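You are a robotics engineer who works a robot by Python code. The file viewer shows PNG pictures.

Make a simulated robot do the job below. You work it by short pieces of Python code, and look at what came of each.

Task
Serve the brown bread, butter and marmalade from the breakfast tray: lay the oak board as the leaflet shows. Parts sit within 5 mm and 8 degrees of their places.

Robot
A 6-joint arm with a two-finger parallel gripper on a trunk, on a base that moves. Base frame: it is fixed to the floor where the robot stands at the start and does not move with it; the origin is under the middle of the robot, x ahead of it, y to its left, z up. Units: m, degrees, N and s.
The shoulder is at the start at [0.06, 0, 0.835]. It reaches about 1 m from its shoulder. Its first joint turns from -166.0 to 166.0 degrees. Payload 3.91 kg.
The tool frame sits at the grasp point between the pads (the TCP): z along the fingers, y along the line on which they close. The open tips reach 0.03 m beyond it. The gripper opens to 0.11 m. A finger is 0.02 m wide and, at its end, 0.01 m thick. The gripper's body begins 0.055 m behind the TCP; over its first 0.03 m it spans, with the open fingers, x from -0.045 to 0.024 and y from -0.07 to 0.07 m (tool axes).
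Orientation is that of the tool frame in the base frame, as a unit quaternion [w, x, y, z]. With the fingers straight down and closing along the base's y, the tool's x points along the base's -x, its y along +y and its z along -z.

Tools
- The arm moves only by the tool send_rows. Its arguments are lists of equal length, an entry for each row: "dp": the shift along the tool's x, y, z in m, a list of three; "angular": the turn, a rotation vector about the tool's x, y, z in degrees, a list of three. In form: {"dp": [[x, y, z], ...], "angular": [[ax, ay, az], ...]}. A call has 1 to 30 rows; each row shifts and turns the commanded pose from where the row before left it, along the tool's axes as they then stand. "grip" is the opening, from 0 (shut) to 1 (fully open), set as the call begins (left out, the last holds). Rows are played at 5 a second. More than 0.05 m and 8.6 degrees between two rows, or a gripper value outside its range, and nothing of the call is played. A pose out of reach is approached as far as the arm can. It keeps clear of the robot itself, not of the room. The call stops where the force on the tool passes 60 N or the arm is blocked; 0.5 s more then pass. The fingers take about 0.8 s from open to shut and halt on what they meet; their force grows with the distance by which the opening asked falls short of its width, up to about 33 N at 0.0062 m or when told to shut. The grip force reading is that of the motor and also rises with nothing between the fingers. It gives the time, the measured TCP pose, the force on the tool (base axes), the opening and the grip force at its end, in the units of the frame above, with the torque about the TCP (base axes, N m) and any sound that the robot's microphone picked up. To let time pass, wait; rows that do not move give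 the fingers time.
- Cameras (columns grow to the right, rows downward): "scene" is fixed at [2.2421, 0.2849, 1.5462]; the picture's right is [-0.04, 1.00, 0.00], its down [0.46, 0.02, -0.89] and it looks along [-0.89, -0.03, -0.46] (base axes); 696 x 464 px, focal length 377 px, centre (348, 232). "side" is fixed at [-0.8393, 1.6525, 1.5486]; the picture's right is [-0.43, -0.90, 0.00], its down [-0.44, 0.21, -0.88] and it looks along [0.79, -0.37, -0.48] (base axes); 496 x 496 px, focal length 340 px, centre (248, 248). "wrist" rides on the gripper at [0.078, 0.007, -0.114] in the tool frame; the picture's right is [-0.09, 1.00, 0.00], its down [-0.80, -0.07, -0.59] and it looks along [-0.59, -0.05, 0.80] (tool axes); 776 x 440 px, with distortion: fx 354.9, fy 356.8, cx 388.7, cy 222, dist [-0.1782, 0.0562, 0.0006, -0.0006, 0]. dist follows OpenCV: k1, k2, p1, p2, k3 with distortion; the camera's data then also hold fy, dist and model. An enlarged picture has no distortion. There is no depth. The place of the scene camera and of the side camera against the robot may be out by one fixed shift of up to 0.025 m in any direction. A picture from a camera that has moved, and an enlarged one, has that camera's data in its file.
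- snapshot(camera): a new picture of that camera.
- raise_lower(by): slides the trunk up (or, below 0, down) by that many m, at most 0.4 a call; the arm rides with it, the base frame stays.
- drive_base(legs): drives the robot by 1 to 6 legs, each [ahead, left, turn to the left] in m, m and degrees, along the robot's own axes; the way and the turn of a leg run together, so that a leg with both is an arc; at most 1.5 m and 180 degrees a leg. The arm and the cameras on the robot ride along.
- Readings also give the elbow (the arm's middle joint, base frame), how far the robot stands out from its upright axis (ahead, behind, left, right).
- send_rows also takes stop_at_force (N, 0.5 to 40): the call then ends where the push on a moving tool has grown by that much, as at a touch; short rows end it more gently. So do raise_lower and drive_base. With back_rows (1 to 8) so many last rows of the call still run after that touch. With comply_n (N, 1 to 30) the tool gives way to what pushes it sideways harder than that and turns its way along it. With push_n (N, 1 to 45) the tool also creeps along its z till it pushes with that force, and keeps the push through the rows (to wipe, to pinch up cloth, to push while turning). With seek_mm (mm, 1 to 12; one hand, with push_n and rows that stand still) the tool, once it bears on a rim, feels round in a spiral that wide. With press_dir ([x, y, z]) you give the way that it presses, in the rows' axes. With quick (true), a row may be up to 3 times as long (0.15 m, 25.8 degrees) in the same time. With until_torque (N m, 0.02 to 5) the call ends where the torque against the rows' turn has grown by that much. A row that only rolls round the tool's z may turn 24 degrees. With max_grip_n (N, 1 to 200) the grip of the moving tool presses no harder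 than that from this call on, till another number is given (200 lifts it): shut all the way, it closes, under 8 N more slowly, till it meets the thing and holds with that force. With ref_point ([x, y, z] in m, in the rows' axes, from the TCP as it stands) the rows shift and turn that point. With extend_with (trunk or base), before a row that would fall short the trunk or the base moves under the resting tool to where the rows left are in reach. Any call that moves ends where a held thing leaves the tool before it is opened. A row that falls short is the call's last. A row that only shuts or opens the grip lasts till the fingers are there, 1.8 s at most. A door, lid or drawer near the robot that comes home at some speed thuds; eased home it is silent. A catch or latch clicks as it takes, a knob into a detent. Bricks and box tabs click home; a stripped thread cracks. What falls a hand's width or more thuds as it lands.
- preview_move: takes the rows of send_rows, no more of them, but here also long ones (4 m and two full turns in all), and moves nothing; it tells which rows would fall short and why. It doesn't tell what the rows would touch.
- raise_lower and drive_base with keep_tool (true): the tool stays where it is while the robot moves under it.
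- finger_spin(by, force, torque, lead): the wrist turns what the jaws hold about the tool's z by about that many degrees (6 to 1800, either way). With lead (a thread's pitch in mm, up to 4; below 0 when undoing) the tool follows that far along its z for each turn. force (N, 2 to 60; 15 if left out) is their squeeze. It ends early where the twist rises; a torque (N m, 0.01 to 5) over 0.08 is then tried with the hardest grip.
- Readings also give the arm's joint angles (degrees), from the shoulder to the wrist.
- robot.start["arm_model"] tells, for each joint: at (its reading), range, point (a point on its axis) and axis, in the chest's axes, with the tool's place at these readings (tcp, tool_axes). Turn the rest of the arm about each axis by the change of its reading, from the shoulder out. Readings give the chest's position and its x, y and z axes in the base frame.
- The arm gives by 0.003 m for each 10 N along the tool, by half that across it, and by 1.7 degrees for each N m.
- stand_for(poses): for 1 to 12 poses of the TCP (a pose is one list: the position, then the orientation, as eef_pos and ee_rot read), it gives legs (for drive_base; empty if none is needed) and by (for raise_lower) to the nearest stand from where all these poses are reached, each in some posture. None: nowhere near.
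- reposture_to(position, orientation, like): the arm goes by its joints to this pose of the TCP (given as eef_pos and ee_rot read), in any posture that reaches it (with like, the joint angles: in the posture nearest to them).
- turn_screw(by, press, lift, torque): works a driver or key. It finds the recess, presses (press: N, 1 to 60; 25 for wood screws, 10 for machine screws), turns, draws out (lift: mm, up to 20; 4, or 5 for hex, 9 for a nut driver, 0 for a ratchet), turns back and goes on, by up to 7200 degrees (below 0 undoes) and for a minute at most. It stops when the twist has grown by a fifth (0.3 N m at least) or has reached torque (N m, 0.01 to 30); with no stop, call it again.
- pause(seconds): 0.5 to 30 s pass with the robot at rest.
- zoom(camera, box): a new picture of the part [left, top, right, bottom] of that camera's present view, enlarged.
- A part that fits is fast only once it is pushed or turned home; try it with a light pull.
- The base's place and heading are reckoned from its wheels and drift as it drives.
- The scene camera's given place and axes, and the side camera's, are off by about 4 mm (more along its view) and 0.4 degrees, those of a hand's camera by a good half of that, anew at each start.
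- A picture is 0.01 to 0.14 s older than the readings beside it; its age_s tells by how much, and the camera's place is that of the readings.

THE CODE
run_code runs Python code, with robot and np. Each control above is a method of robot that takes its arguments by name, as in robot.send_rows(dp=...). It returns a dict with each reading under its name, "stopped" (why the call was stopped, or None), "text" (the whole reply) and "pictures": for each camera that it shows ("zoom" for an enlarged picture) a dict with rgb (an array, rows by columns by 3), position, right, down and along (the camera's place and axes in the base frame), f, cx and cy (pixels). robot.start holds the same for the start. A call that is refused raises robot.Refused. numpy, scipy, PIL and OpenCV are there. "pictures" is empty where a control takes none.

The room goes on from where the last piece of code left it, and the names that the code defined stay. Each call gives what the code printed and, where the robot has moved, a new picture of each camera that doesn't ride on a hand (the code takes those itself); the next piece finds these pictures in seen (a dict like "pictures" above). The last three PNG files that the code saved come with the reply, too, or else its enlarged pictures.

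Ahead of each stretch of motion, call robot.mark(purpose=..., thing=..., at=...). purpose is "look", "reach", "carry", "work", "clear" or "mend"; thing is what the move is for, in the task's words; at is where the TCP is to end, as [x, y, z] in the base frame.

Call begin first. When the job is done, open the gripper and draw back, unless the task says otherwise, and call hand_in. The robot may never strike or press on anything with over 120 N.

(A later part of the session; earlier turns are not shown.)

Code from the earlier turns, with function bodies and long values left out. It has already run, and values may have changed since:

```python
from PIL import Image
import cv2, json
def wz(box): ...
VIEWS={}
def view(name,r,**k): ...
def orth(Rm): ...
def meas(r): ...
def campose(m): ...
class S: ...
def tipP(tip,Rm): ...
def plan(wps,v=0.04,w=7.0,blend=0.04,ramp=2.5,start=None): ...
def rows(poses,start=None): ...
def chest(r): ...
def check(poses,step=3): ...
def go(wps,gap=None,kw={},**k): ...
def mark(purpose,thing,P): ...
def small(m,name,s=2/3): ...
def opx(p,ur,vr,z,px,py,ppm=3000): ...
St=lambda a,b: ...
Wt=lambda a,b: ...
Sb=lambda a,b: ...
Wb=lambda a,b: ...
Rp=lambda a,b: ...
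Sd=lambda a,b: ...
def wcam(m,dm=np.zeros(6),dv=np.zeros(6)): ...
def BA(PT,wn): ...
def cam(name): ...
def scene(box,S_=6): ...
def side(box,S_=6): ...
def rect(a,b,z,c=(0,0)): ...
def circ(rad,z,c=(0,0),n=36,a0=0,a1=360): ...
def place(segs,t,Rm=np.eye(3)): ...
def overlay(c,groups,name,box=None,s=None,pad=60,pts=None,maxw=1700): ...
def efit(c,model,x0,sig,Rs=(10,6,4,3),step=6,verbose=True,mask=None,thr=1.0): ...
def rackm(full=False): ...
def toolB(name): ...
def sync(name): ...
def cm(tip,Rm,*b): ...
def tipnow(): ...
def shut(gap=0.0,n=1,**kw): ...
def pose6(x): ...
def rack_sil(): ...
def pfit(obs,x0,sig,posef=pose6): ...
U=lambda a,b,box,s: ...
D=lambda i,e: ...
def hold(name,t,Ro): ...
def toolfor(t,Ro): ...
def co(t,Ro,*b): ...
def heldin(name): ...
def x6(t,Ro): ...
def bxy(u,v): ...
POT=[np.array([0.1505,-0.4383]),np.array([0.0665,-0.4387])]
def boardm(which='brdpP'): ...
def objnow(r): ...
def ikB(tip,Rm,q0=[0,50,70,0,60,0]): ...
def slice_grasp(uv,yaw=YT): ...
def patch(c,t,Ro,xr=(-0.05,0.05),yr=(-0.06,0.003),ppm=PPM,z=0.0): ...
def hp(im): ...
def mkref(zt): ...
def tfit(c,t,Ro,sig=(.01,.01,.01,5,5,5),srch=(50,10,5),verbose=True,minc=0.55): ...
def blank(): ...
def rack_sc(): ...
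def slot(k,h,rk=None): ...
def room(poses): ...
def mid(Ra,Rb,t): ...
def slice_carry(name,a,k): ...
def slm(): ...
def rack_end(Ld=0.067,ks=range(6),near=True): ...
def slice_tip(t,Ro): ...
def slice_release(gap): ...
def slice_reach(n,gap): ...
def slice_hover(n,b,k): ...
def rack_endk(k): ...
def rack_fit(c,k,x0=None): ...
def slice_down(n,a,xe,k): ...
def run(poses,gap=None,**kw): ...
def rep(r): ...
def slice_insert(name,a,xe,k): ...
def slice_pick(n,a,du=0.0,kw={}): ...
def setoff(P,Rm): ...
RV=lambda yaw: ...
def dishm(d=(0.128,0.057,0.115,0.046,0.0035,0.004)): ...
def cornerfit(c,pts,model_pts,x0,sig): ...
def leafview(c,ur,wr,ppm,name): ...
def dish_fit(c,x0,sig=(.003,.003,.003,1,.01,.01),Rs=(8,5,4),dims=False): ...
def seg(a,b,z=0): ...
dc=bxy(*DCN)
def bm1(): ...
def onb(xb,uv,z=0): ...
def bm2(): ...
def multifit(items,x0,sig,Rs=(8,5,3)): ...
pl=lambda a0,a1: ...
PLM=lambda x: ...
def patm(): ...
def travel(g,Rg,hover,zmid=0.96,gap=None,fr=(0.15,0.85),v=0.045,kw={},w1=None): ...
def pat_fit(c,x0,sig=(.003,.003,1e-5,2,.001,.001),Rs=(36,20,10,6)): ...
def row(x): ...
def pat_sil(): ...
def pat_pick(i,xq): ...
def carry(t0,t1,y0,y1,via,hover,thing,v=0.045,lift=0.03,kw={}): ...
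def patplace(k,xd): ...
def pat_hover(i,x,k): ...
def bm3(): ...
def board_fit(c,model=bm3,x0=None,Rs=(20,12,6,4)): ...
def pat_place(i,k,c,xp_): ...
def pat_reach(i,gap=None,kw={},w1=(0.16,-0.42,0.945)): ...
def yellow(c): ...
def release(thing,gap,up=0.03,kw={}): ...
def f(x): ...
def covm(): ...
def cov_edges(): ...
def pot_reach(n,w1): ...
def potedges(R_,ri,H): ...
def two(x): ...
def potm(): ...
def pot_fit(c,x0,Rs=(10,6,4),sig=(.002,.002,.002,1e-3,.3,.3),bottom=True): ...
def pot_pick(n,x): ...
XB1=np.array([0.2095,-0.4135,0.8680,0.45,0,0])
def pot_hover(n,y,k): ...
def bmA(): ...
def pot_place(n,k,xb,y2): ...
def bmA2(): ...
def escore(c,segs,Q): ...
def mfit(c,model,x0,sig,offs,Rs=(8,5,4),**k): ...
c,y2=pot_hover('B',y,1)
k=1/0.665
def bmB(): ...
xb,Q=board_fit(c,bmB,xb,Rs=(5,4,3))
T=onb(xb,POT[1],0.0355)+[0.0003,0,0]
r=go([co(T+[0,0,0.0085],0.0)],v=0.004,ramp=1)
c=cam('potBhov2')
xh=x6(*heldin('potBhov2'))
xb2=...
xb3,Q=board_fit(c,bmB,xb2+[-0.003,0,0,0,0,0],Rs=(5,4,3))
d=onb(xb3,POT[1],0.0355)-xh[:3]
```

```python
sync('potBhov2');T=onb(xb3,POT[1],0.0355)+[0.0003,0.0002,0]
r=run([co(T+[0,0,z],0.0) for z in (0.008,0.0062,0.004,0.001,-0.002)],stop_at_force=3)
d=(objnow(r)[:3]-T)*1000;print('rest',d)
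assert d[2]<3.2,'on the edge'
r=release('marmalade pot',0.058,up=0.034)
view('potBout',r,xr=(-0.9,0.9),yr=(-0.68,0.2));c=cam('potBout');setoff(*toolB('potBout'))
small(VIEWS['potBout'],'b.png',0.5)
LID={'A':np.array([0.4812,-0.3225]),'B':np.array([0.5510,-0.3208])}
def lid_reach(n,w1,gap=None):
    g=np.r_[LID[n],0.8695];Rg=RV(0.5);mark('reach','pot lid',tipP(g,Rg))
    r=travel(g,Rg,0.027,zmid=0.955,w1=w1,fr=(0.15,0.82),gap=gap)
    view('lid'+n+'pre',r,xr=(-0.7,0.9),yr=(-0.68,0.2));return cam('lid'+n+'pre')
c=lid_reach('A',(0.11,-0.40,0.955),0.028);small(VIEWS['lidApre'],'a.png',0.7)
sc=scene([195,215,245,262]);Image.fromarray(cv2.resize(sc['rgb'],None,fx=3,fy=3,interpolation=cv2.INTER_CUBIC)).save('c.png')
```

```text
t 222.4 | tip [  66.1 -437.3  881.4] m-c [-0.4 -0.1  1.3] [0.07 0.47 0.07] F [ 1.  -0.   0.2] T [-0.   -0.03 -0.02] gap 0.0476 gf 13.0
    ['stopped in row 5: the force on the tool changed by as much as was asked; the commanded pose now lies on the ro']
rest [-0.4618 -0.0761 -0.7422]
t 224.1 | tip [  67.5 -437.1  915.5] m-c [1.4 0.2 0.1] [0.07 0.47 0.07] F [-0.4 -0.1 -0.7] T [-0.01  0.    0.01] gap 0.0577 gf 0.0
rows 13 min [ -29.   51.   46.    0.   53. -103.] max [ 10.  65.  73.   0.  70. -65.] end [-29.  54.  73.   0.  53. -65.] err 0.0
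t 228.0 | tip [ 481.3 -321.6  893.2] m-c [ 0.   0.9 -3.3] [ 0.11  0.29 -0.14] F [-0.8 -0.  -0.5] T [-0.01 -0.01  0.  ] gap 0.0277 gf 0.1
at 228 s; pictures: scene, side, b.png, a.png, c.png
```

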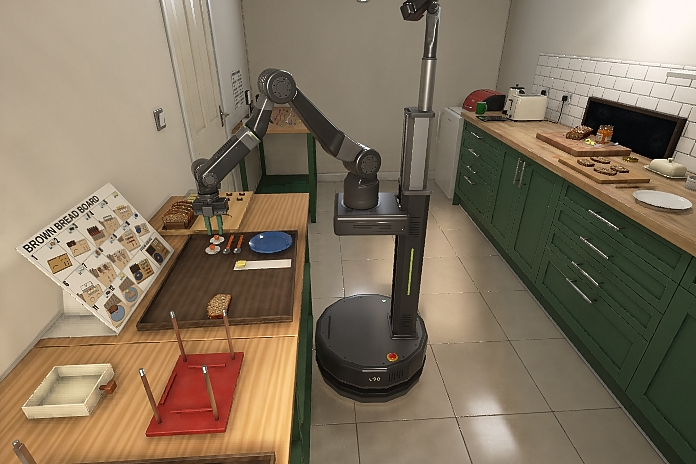

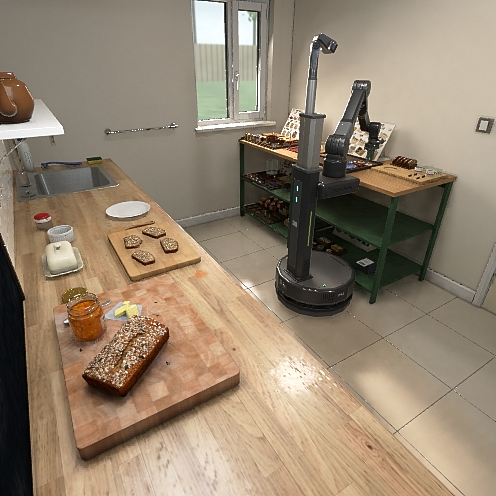

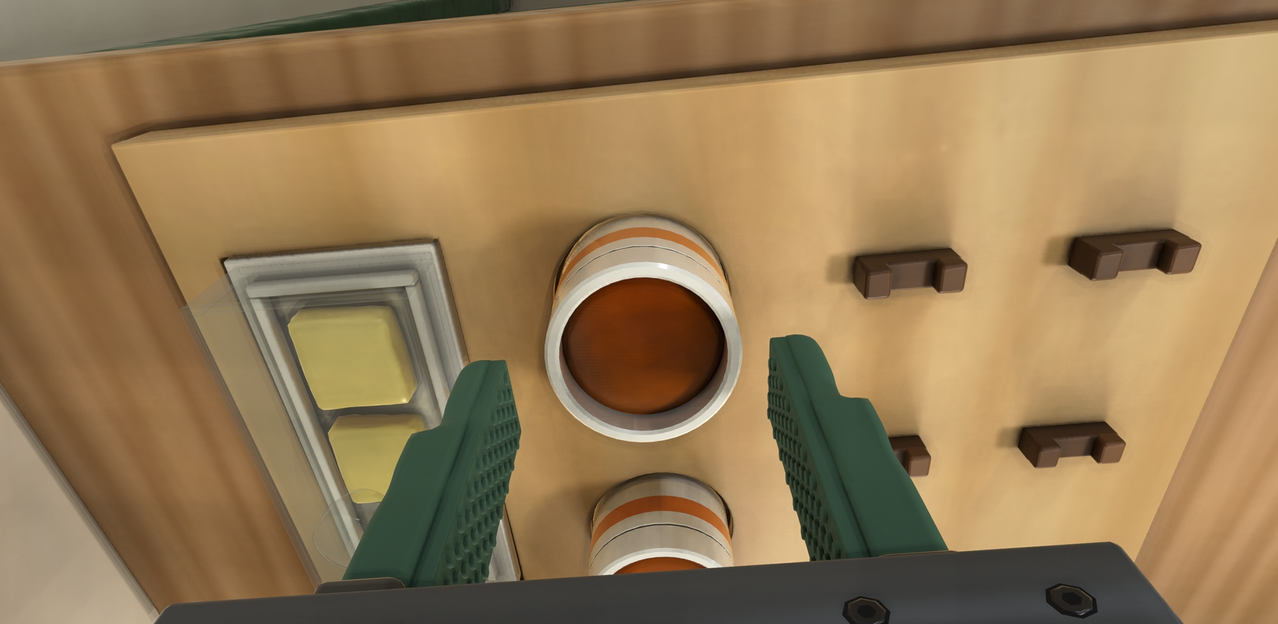

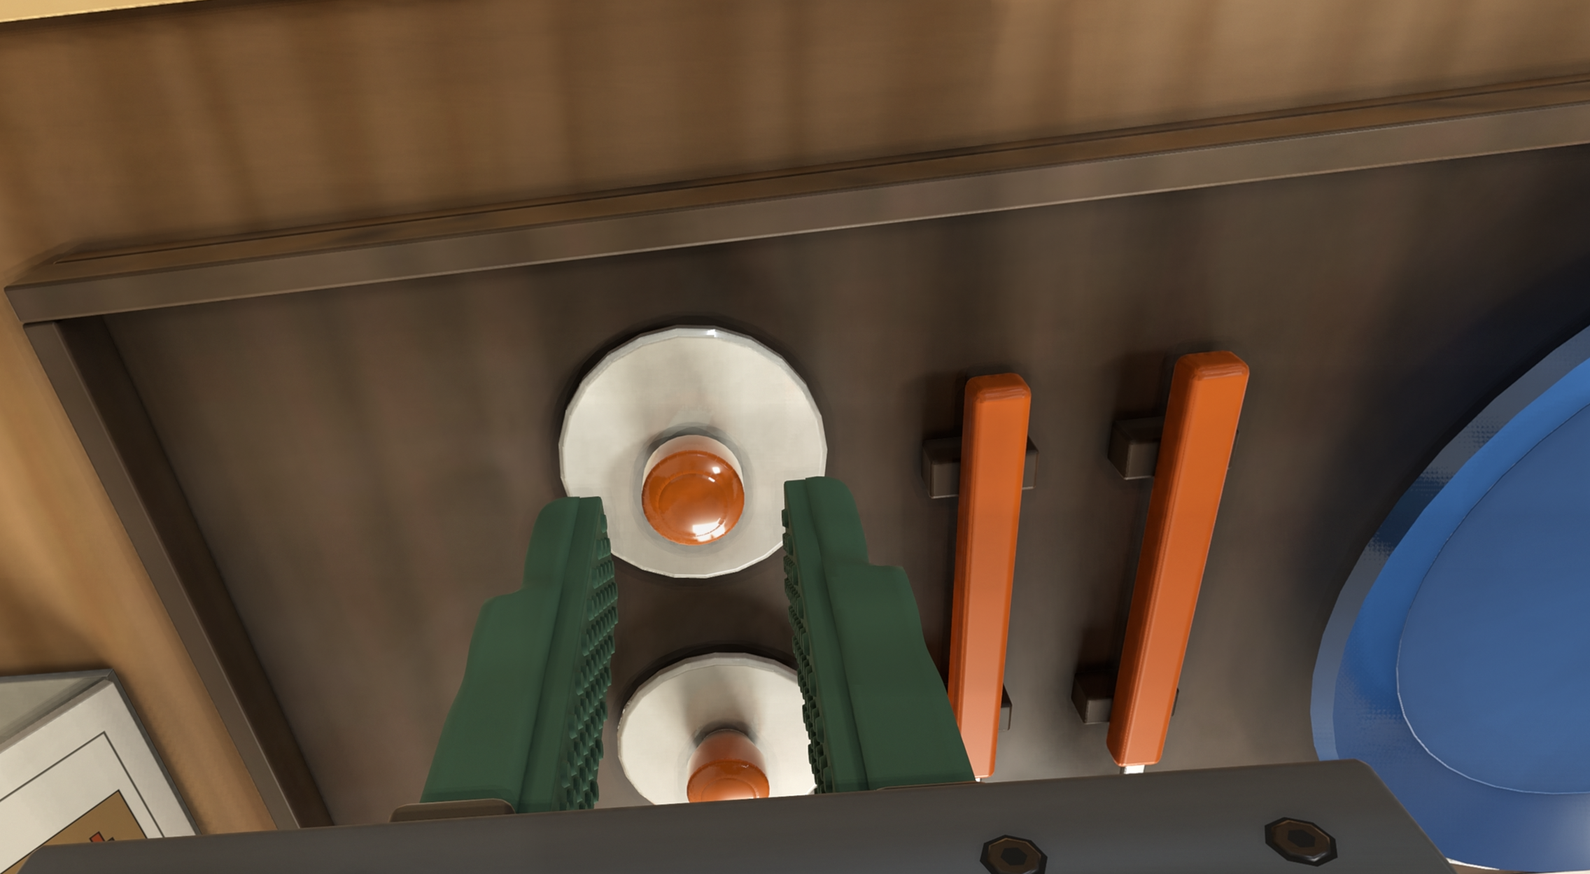

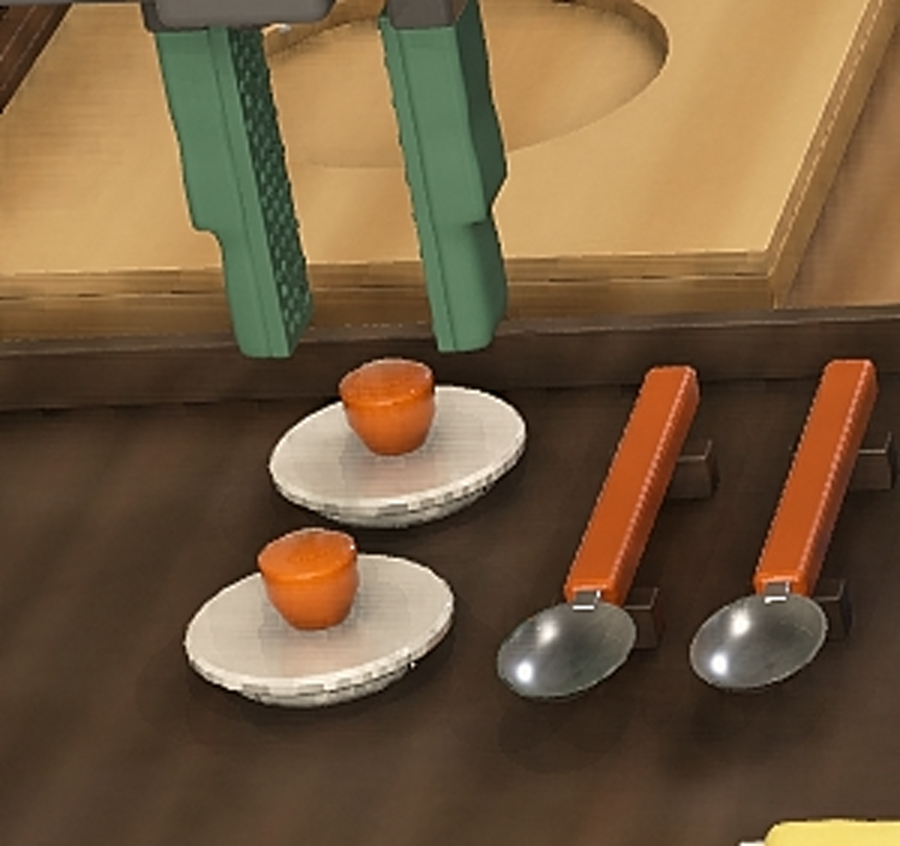

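```python
import inspect
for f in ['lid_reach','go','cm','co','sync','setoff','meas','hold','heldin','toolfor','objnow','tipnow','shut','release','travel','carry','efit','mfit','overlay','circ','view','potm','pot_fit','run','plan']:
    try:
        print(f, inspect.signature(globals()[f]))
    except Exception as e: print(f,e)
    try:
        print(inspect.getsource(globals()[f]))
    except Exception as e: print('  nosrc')
small(VIEWS['lidApre'],'a.png',0.7)
```

```text
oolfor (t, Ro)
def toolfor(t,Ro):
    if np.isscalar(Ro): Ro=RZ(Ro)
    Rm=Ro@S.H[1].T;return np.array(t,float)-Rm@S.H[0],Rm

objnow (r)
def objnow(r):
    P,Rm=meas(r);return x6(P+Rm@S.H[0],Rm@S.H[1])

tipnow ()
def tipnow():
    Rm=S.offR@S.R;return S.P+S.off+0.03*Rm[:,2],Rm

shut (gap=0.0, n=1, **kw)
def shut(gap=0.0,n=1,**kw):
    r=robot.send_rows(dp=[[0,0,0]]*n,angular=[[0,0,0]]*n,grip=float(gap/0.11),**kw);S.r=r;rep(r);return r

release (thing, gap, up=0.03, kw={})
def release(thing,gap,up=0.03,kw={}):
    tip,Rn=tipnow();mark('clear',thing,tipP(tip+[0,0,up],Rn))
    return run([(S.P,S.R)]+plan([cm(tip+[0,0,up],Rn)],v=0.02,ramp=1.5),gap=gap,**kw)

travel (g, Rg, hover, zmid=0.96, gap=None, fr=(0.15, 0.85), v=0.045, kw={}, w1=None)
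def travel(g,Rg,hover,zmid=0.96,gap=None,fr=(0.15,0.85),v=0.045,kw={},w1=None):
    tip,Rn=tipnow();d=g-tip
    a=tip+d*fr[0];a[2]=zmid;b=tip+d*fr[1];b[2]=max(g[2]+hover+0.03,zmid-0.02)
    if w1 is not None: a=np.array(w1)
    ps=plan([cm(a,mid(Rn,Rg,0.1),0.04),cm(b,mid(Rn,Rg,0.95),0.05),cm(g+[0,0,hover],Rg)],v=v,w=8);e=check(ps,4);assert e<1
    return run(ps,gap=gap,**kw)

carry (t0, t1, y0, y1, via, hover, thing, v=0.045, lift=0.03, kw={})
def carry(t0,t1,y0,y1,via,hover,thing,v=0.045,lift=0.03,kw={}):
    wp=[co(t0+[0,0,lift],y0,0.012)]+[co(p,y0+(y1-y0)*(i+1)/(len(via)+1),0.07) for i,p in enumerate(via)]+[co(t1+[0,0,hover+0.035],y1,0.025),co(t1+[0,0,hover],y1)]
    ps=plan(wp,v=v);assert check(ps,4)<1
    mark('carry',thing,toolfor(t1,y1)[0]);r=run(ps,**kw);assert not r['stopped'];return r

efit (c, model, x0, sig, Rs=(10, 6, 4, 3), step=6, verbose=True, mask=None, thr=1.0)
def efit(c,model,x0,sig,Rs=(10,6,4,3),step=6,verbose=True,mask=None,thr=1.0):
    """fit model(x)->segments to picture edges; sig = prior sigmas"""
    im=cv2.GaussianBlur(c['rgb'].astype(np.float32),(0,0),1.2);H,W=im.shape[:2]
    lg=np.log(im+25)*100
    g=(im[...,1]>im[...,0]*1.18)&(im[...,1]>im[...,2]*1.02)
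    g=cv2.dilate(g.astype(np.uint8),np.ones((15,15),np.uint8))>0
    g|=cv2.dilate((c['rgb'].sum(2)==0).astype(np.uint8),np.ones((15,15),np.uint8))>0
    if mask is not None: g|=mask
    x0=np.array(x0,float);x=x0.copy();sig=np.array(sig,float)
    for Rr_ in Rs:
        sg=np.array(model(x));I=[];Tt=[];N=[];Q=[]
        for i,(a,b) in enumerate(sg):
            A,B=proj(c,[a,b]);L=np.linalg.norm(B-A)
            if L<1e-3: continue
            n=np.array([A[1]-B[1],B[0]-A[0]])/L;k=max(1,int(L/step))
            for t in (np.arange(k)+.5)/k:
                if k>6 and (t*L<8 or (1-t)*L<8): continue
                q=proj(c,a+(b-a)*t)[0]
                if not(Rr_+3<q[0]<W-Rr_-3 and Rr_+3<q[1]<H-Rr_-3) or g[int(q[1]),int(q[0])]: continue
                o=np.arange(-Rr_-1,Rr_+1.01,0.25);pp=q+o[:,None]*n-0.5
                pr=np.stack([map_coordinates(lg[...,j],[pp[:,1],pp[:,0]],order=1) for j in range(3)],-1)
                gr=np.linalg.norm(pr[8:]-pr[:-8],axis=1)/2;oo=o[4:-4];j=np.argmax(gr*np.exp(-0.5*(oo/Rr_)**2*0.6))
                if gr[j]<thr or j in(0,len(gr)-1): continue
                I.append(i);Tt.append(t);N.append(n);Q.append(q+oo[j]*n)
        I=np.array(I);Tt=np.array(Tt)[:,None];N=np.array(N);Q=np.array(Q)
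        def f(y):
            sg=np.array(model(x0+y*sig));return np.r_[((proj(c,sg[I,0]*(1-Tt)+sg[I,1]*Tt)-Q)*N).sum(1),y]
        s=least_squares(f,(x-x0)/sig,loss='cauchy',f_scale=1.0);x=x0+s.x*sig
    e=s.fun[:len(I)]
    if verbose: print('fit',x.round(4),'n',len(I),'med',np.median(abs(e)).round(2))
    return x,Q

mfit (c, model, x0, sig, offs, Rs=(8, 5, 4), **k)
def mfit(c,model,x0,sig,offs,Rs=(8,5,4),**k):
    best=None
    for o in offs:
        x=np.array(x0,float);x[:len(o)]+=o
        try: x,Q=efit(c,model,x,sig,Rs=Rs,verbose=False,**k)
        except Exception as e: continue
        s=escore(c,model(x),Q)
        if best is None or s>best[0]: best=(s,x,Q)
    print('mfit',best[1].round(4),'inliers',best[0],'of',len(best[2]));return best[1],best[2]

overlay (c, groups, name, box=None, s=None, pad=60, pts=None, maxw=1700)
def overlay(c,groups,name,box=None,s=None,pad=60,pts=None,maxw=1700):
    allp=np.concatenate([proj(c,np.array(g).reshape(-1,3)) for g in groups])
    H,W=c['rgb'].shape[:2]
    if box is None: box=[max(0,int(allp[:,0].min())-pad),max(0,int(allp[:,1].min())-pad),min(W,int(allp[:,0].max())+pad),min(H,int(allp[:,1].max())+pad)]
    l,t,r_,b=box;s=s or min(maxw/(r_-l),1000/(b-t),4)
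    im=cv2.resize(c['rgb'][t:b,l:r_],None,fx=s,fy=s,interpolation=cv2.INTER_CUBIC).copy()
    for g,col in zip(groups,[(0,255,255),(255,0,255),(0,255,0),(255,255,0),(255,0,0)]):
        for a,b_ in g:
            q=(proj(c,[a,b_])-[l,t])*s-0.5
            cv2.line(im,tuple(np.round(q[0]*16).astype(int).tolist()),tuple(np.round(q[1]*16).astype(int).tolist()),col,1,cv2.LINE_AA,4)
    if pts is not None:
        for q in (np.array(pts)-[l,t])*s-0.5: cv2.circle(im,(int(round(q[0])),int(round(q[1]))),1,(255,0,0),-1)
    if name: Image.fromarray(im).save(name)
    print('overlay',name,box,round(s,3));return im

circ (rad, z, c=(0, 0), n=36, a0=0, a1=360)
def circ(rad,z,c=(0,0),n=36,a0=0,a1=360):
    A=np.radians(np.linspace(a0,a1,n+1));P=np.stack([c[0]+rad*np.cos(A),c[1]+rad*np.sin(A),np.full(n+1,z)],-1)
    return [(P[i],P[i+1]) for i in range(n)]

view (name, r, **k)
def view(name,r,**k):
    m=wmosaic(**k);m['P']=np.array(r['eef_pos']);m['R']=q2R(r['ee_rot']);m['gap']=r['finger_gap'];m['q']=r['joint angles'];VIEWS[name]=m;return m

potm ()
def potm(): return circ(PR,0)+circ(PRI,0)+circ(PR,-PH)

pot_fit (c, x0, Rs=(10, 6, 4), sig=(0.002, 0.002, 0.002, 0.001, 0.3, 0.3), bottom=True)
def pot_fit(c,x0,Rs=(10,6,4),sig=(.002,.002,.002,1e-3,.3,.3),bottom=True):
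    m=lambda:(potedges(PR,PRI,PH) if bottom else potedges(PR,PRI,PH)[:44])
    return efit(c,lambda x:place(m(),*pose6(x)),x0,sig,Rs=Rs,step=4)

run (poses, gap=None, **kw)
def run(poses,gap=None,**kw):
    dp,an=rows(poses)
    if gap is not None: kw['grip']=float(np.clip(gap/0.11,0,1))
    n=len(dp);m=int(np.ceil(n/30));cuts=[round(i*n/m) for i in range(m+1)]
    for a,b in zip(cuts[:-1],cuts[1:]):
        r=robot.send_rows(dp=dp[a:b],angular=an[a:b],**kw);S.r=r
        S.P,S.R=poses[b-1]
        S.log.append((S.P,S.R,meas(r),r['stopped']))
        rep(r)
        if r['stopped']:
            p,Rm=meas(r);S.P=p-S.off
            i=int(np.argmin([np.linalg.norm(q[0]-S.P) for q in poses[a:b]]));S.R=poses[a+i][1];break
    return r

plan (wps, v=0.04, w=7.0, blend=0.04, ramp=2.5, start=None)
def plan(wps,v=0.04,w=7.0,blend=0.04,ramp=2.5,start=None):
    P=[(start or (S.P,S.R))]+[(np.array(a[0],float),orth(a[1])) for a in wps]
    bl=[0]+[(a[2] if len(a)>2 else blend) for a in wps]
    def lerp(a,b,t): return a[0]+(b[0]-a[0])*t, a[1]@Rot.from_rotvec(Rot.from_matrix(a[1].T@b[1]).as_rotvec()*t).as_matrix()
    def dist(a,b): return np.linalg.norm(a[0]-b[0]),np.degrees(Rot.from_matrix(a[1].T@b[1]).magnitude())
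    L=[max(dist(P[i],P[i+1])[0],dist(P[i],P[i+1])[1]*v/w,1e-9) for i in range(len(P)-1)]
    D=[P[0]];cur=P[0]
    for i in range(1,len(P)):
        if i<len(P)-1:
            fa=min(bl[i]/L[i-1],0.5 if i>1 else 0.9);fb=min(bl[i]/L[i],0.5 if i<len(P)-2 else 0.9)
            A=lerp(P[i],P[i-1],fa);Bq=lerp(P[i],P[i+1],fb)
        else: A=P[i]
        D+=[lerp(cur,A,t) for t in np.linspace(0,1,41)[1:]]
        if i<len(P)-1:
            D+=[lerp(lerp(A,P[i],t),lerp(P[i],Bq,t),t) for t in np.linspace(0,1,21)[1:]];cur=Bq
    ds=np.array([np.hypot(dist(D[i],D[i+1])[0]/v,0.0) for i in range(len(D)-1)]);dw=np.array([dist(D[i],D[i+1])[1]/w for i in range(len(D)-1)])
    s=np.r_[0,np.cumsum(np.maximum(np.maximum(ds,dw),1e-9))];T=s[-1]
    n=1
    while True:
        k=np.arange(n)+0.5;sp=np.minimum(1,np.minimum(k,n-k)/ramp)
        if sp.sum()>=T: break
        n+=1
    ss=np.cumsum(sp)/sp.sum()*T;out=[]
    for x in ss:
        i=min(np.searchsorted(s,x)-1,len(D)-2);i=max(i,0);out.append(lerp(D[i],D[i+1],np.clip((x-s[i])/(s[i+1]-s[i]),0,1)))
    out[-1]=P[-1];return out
at 228 s; pictures: a.png
```

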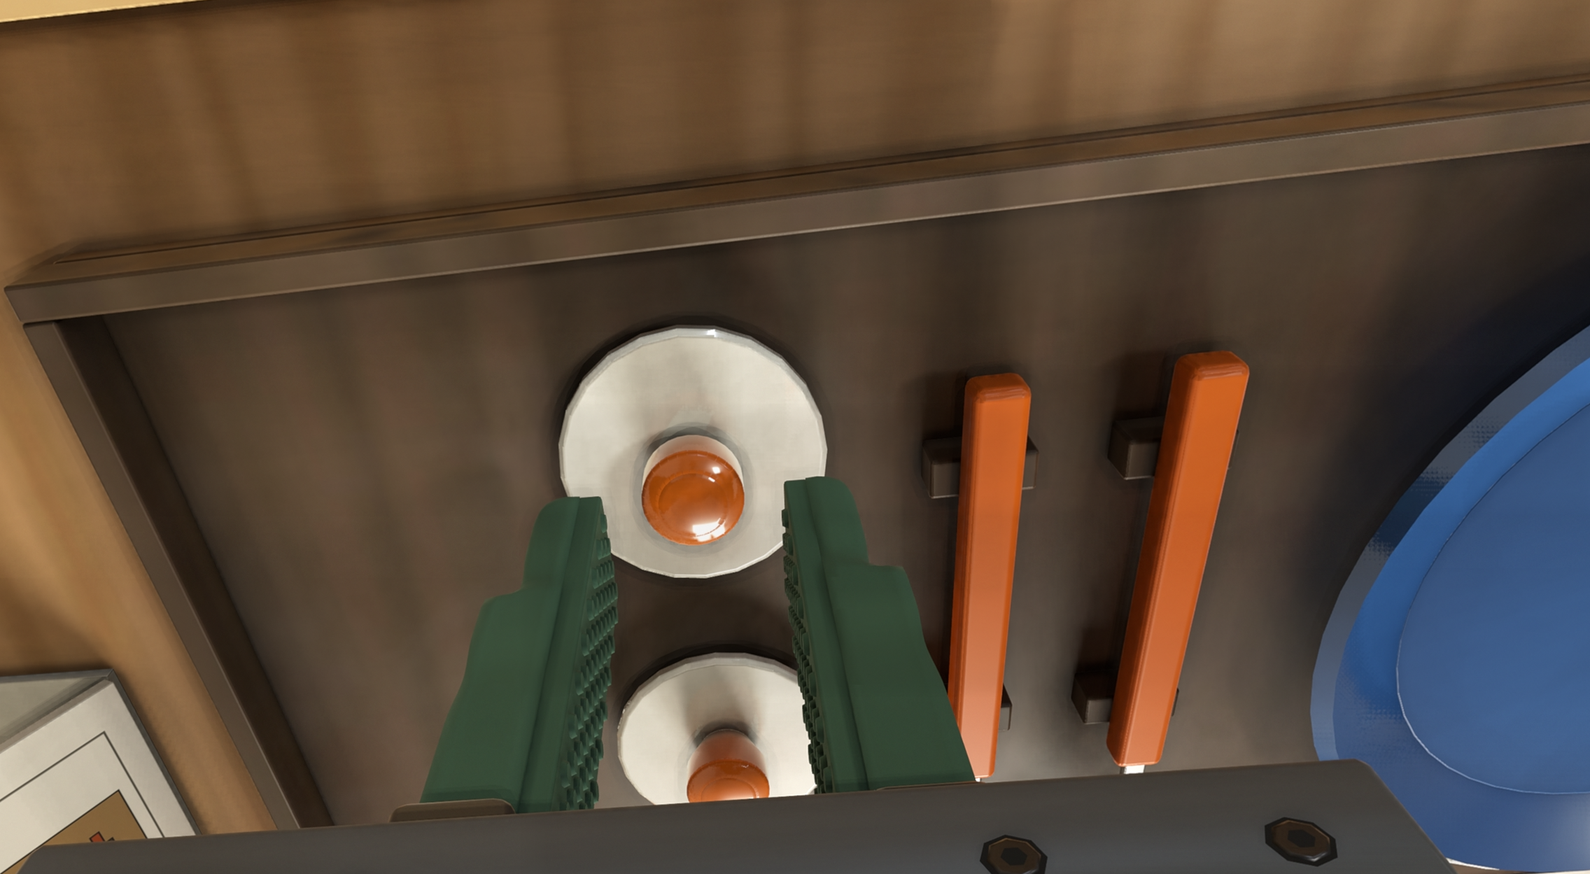

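```python
c=cam('lidApre')
def lidm(): return circ(0.0245,0,n=24)+circ(0.009,0.0125,n=12)
x,Q=mfit(c,lambda x:place(circ(x[3],0,n=24),x[:3],np.eye(3)),[0.4812,-0.3225,0.8655,0.0245],[.002,.002,.0003,.001],[(0,0),(.002,0),(-.002,0),(0,.002),(0,-.002)])
overlay(c,[place(circ(x[3],0,n=24),x[:3],np.eye(3)),place(circ(0.009,0.0125,n=24)+circ(0.009,0.0,n=24),x[:3],np.eye(3))],'a.png',pts=Q)
print(toolB('lidApre'))
```

```text
mfit [ 0.4814 -0.3233  0.8655  0.0252] inliers 92 of 108
overlay a.png [737, 408, 1243, 887] 2.088
(array([ 0.4817, -0.3226,  0.9248]), array([[-1.    , -0.0057,  0.0039],
       [-0.0057,  1.    ,  0.0003],
       [-0.004 ,  0.0002, -1.    ]]))
at 228 s; pictures: a.png
```

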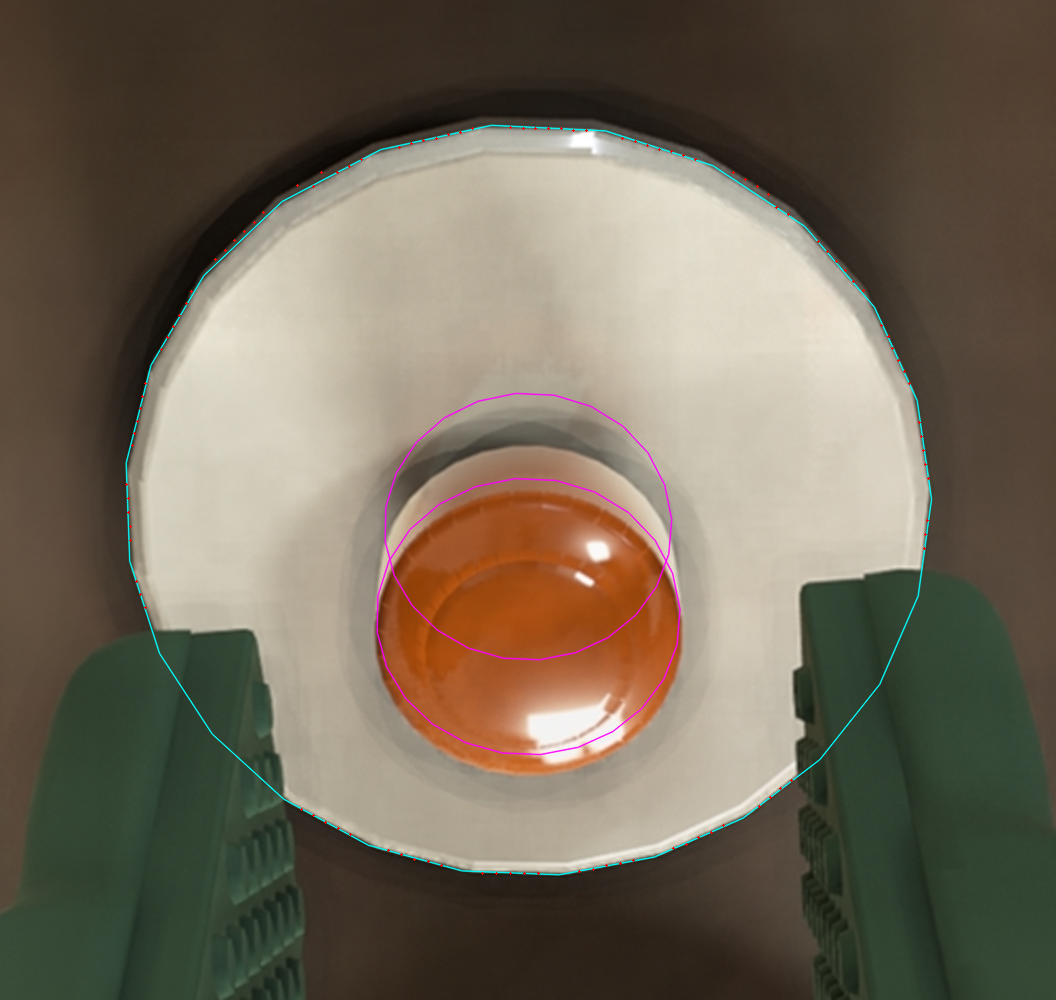

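```python
sync('lidApre')
g=np.array([0.4820,-0.3233,0.8700]);Rg=RV(0.5)
mark('reach','pot lid',tipP(g,Rg))
r=go([cm(g,Rg)],v=0.012,ramp=1.5,kw=dict(stop_at_force=3))
if not r['stopped']:
    r=shut(0,max_grip_n=7.5)
view('lidAgr',r,xr=(-0.7,0.9),yr=(-0.68,0.2));c=cam('lidAgr')
small(VIEWS['lidAgr'],'a.png',0.7)
print(toolB('lidAgr'))
```

```text
t 229.5 | tip [ 478.6 -321.5  868.1] m-c [-3.3  1.8 -1.9] [0.14 0.41 0.15] F [0.7 0.3 0.6] T [ 0.04  0.02 -0.01] gap 0.0277 gf 0.1
t 230.8 | tip [ 478.6 -321.8  868.5] m-c [-3.3  1.5 -1.5] [0.14 0.41 0.15] F [-0.4 -0.4  0.7] T [ 0.04 -0.03  0.  ] gap 0.0173 gf 5.2
    ['mean force: [-0.04, -0.07, 0.17]']
(array([ 0.4805, -0.3222,  0.8989]), array([[-0.9999, -0.012 , -0.0039],
       [-0.012 ,  0.9999,  0.001 ],
       [ 0.0039,  0.0011, -1.    ]]))
at 231 s; pictures: scene, side, a.png
```

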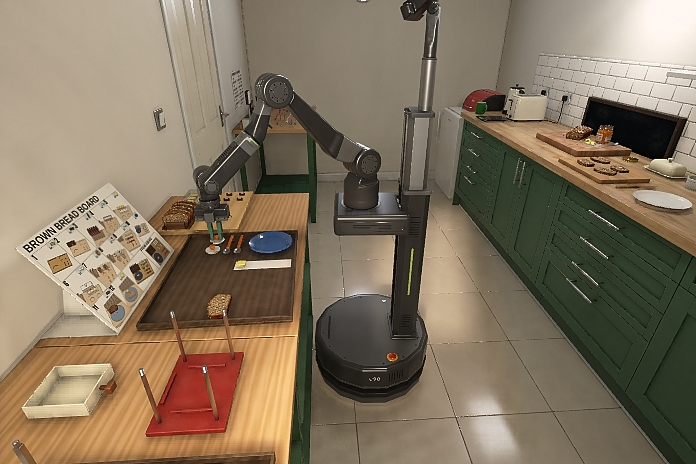

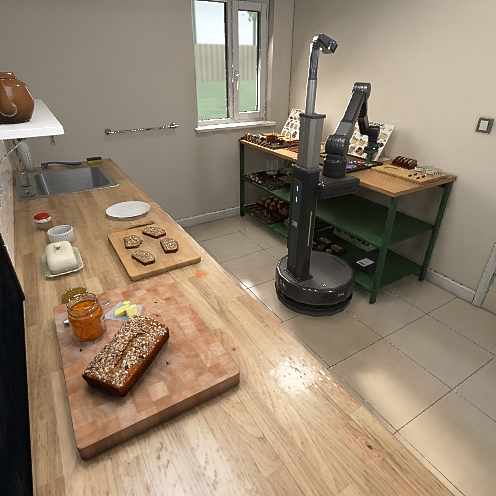

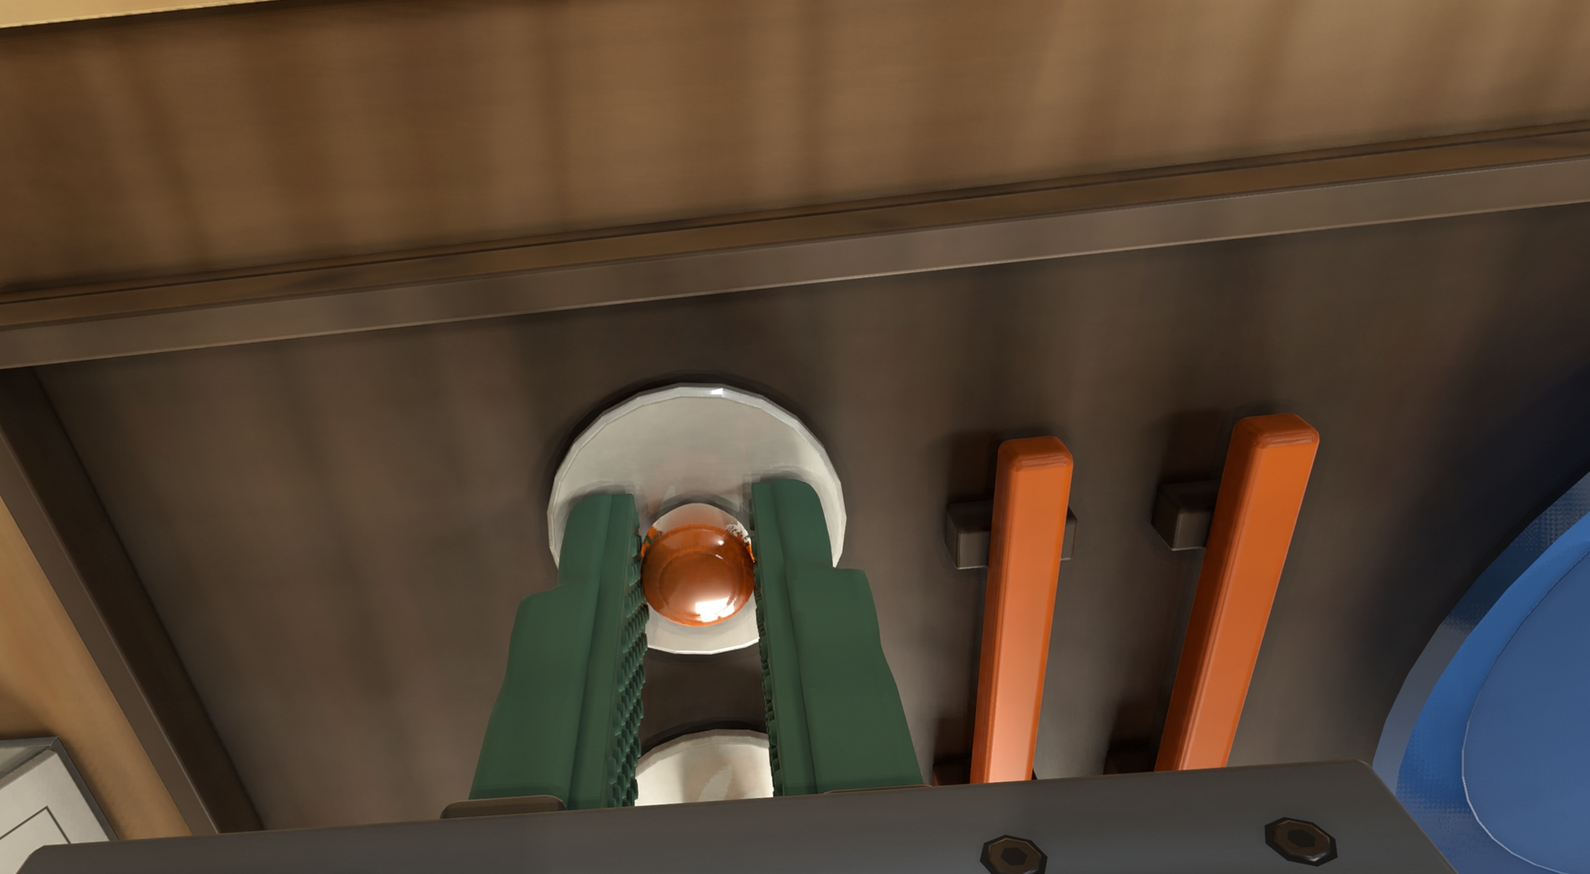

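```python
LR=0.0246
def lidedges(R_=LR,T=0.0022): return circ(R_,0,a0=-80,a1=80,n=16)+circ(R_,-T,a0=100,a1=260,n=16)
def lidm(R_=LR,T=0.0022): return circ(R_,0,n=24)+circ(R_,-T,a0=90,a1=270,n=12)+circ(0.009,0.0135,n=16)
res={}
for n in['lidApre','lidAgr']:
    c=cam(n)
    x,Q=mfit(c,lambda x:place(lidedges(x[3]),x[:3],np.eye(3)),[0.4820,-0.3233,0.866,LR],[.002,.002,.0003,.001],[(0,0),(.001,0),(-.001,0),(0,.001),(0,-.001)])
    res[n]=x
    overlay(c,[place(lidm(x[3]),x[:3],np.eye(3))],'a.png' if n=='lidApre' else 'b.png',pts=Q,s=1.6)
```

```text
mfit [ 0.4812 -0.3233  0.866   0.025 ] inliers 100 of 120
overlay a.png [738, 404, 1241, 886] 1.6
mfit [ 0.4804 -0.3226  0.866   0.0245] inliers 49 of 103
overlay b.png [721, 490, 1264, 995] 1.6
at 231 s; pictures: a.png, b.png
```

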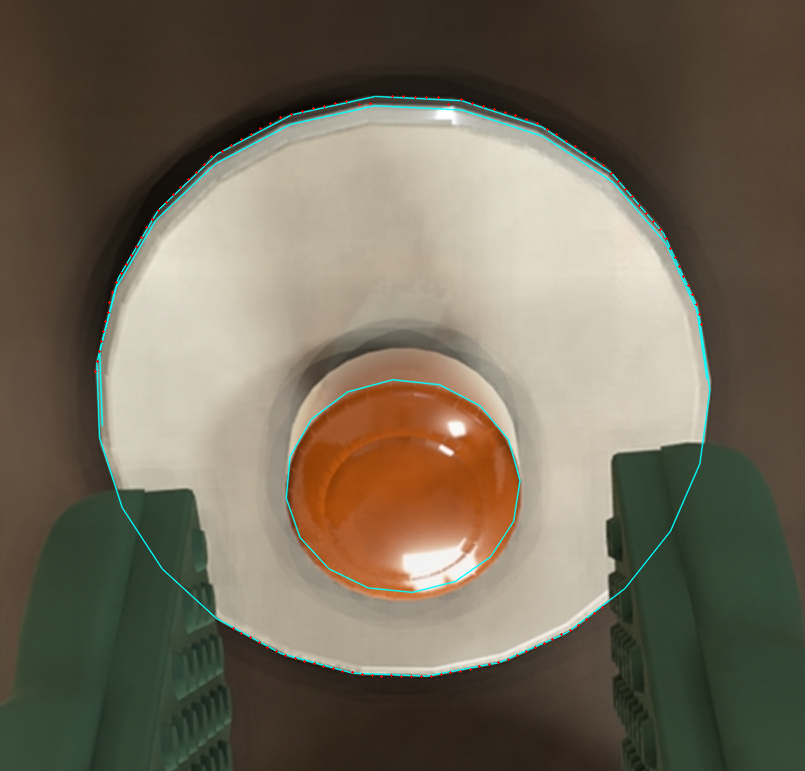

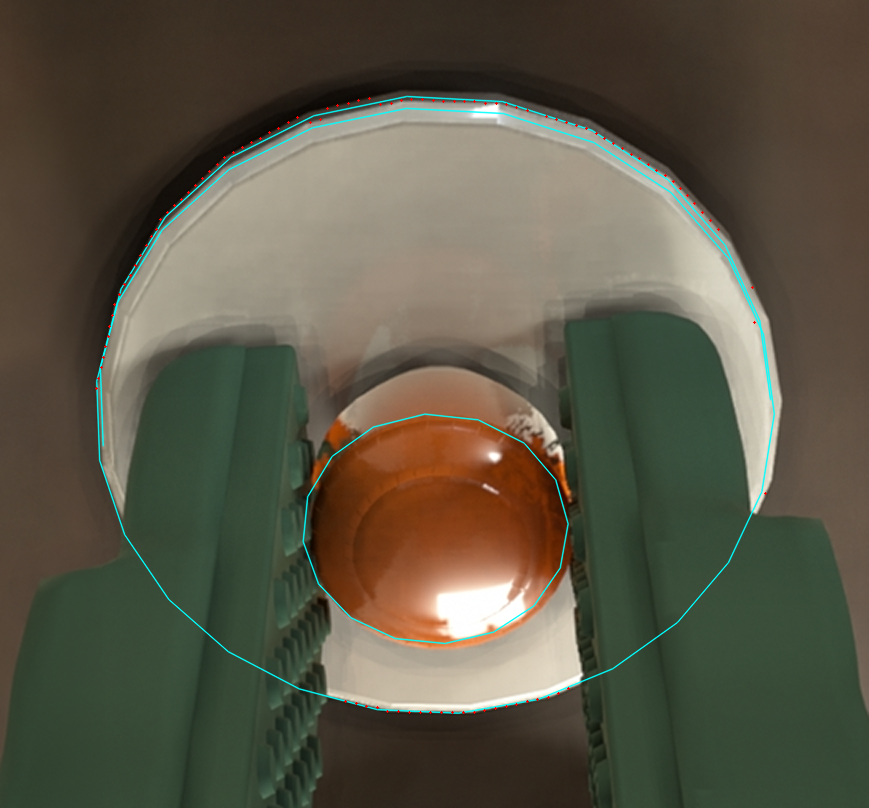

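```python
sync('lidAgr');t0=np.array([0.4804,-0.3223,0.866]);hold('lidAgr',t0,np.eye(3))
t1=onb(XB1,POT[0],0.036)+[0,0,0.004];print(t1)
r=carry(t0,t1,0,0,[np.array([0.36,-0.36,0.965])],0.016,'pot lid',lift=0.03,kw=dict(grip=0,max_grip_n=14))
view('lidAhov',r,xr=(-0.7,0.9),yr=(-0.68,0.2));c=cam('lidAhov')
small(VIEWS['lidAhov'],'a.png',0.7)
print(heldin('lidAhov'))
```

```text
[ 0.1516 -0.4364  0.908 ]
rows 12 min [-28.  50.  50.   0.  51. -97.] max [  4.  62.  73.   0.  69. -65.] end [  4.  62.  50.   0.  68. -97.] err 0.0
t 234.2 | tip [ 151.5 -437.1  928.4] m-c [-0.  -0.9  1.5] [0.25 0.4  0.15] F [-0.4 -0.5 -1.1] T [0.01 0.02 0.04] gap 0.0172 gf 12.2
(array([ 0.1522, -0.4376,  0.9258]), array([[ 1.    , -0.0009, -0.0014],
       [ 0.0009,  1.    , -0.001 ],
       [ 0.0014,  0.001 ,  1.    ]]))
at 234 s; pictures: scene, side, a.png
```

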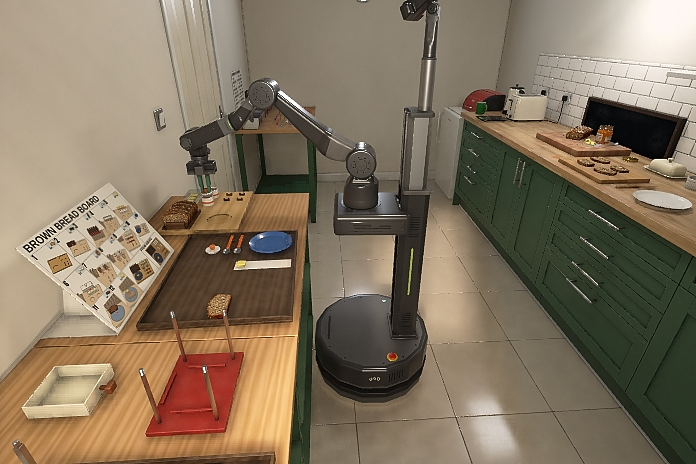

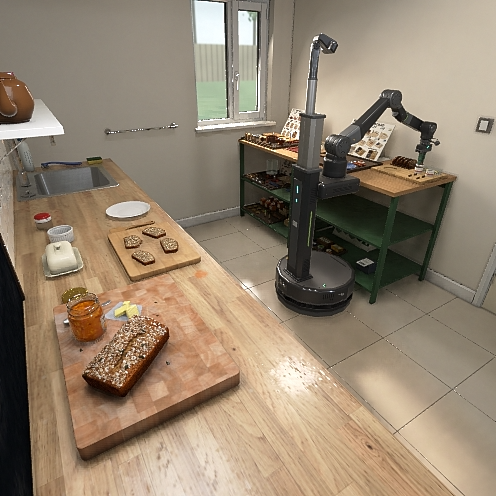

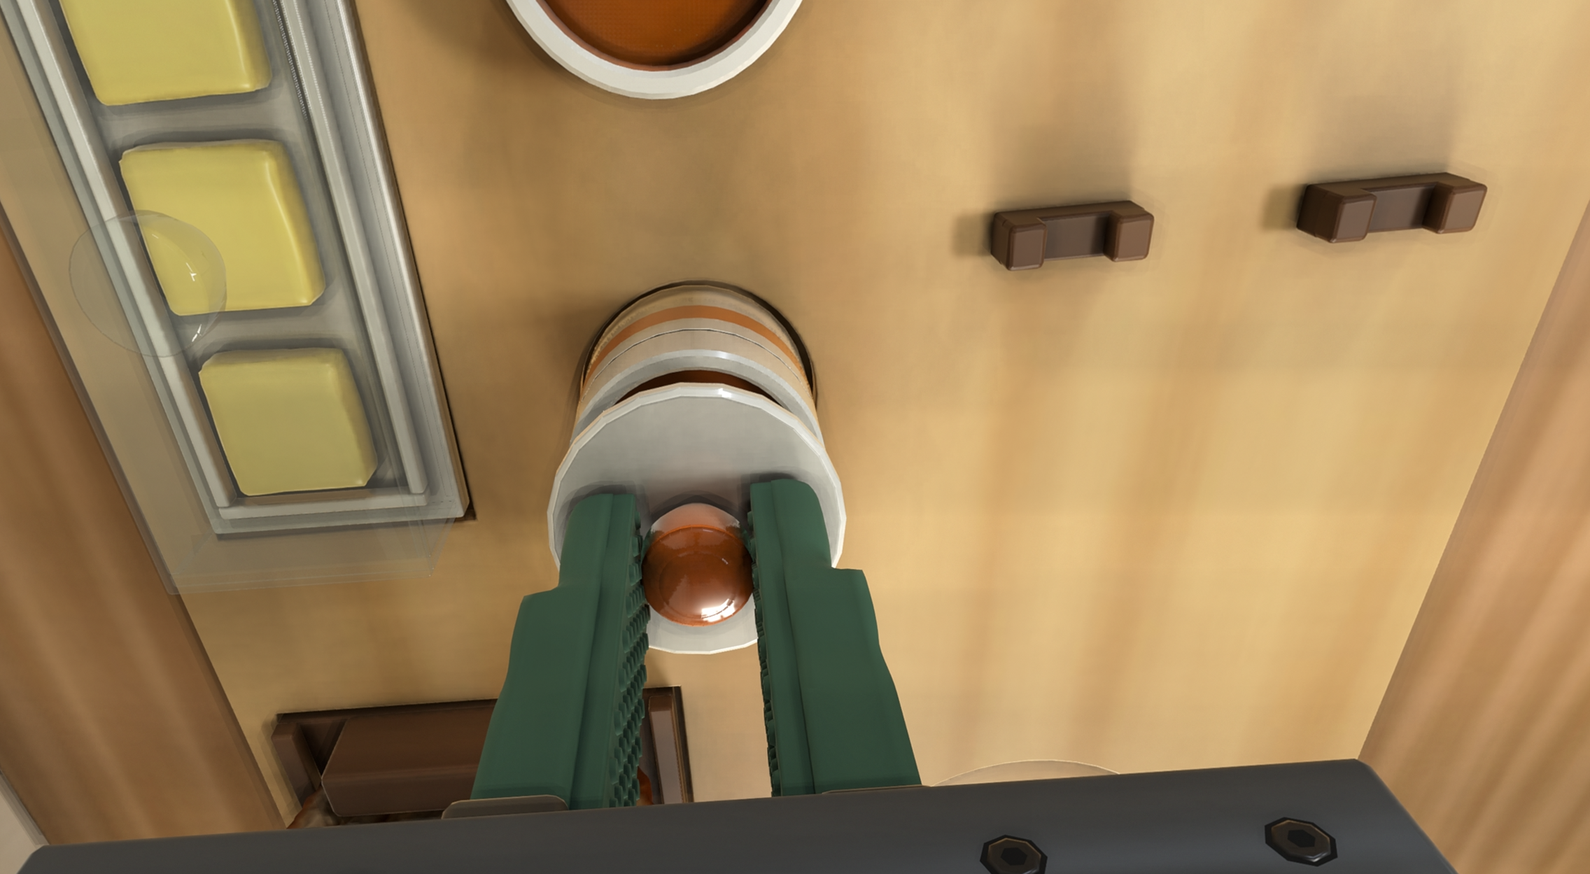

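```python
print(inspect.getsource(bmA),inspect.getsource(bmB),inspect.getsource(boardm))
view('lidAhov',r,xr=(-0.7,0.9),yr=(-0.68,0.2))
c=cam('lidAhov')
xb,Q=board_fit(c,bmB,np.array(XB1),Rs=(12,8,5,4))
p0=onb(xb,POT[0],0.036);p1=onb(xb,POT[1],0.036);print(p0,p1)
tl,Rl=heldin('lidAhov')
overlay(c,[place(potm(),p0,np.eye(3))+place(potm(),p1,np.eye(3)),place(lidm(0.025),tl,Rl),place(boardm(),*pose6(xb))],'a.png',box=[600,0,1400,1000],s=1.4)
overlay(c,[place(boardm(),*pose6(xb))],'b.png',box=[0,0,c['rgb'].shape[1],c['rgb'].shape[0]],pts=Q,s=0.7)
```

```text
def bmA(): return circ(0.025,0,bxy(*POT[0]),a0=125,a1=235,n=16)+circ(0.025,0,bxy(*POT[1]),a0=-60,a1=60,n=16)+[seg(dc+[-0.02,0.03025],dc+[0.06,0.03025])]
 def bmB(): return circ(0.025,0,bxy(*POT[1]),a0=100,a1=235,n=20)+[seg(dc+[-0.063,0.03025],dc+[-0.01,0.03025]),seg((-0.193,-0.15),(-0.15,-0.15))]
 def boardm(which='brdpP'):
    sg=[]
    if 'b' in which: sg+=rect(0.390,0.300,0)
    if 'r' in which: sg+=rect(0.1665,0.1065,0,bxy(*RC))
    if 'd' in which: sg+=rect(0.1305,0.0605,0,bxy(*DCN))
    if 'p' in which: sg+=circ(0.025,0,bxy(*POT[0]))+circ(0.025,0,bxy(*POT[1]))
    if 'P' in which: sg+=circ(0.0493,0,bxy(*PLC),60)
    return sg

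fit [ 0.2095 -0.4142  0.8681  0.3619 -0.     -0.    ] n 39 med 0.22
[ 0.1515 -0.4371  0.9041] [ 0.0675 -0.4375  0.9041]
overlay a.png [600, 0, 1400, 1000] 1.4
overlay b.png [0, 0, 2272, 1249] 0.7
at 234 s; pictures: a.png, b.png
```

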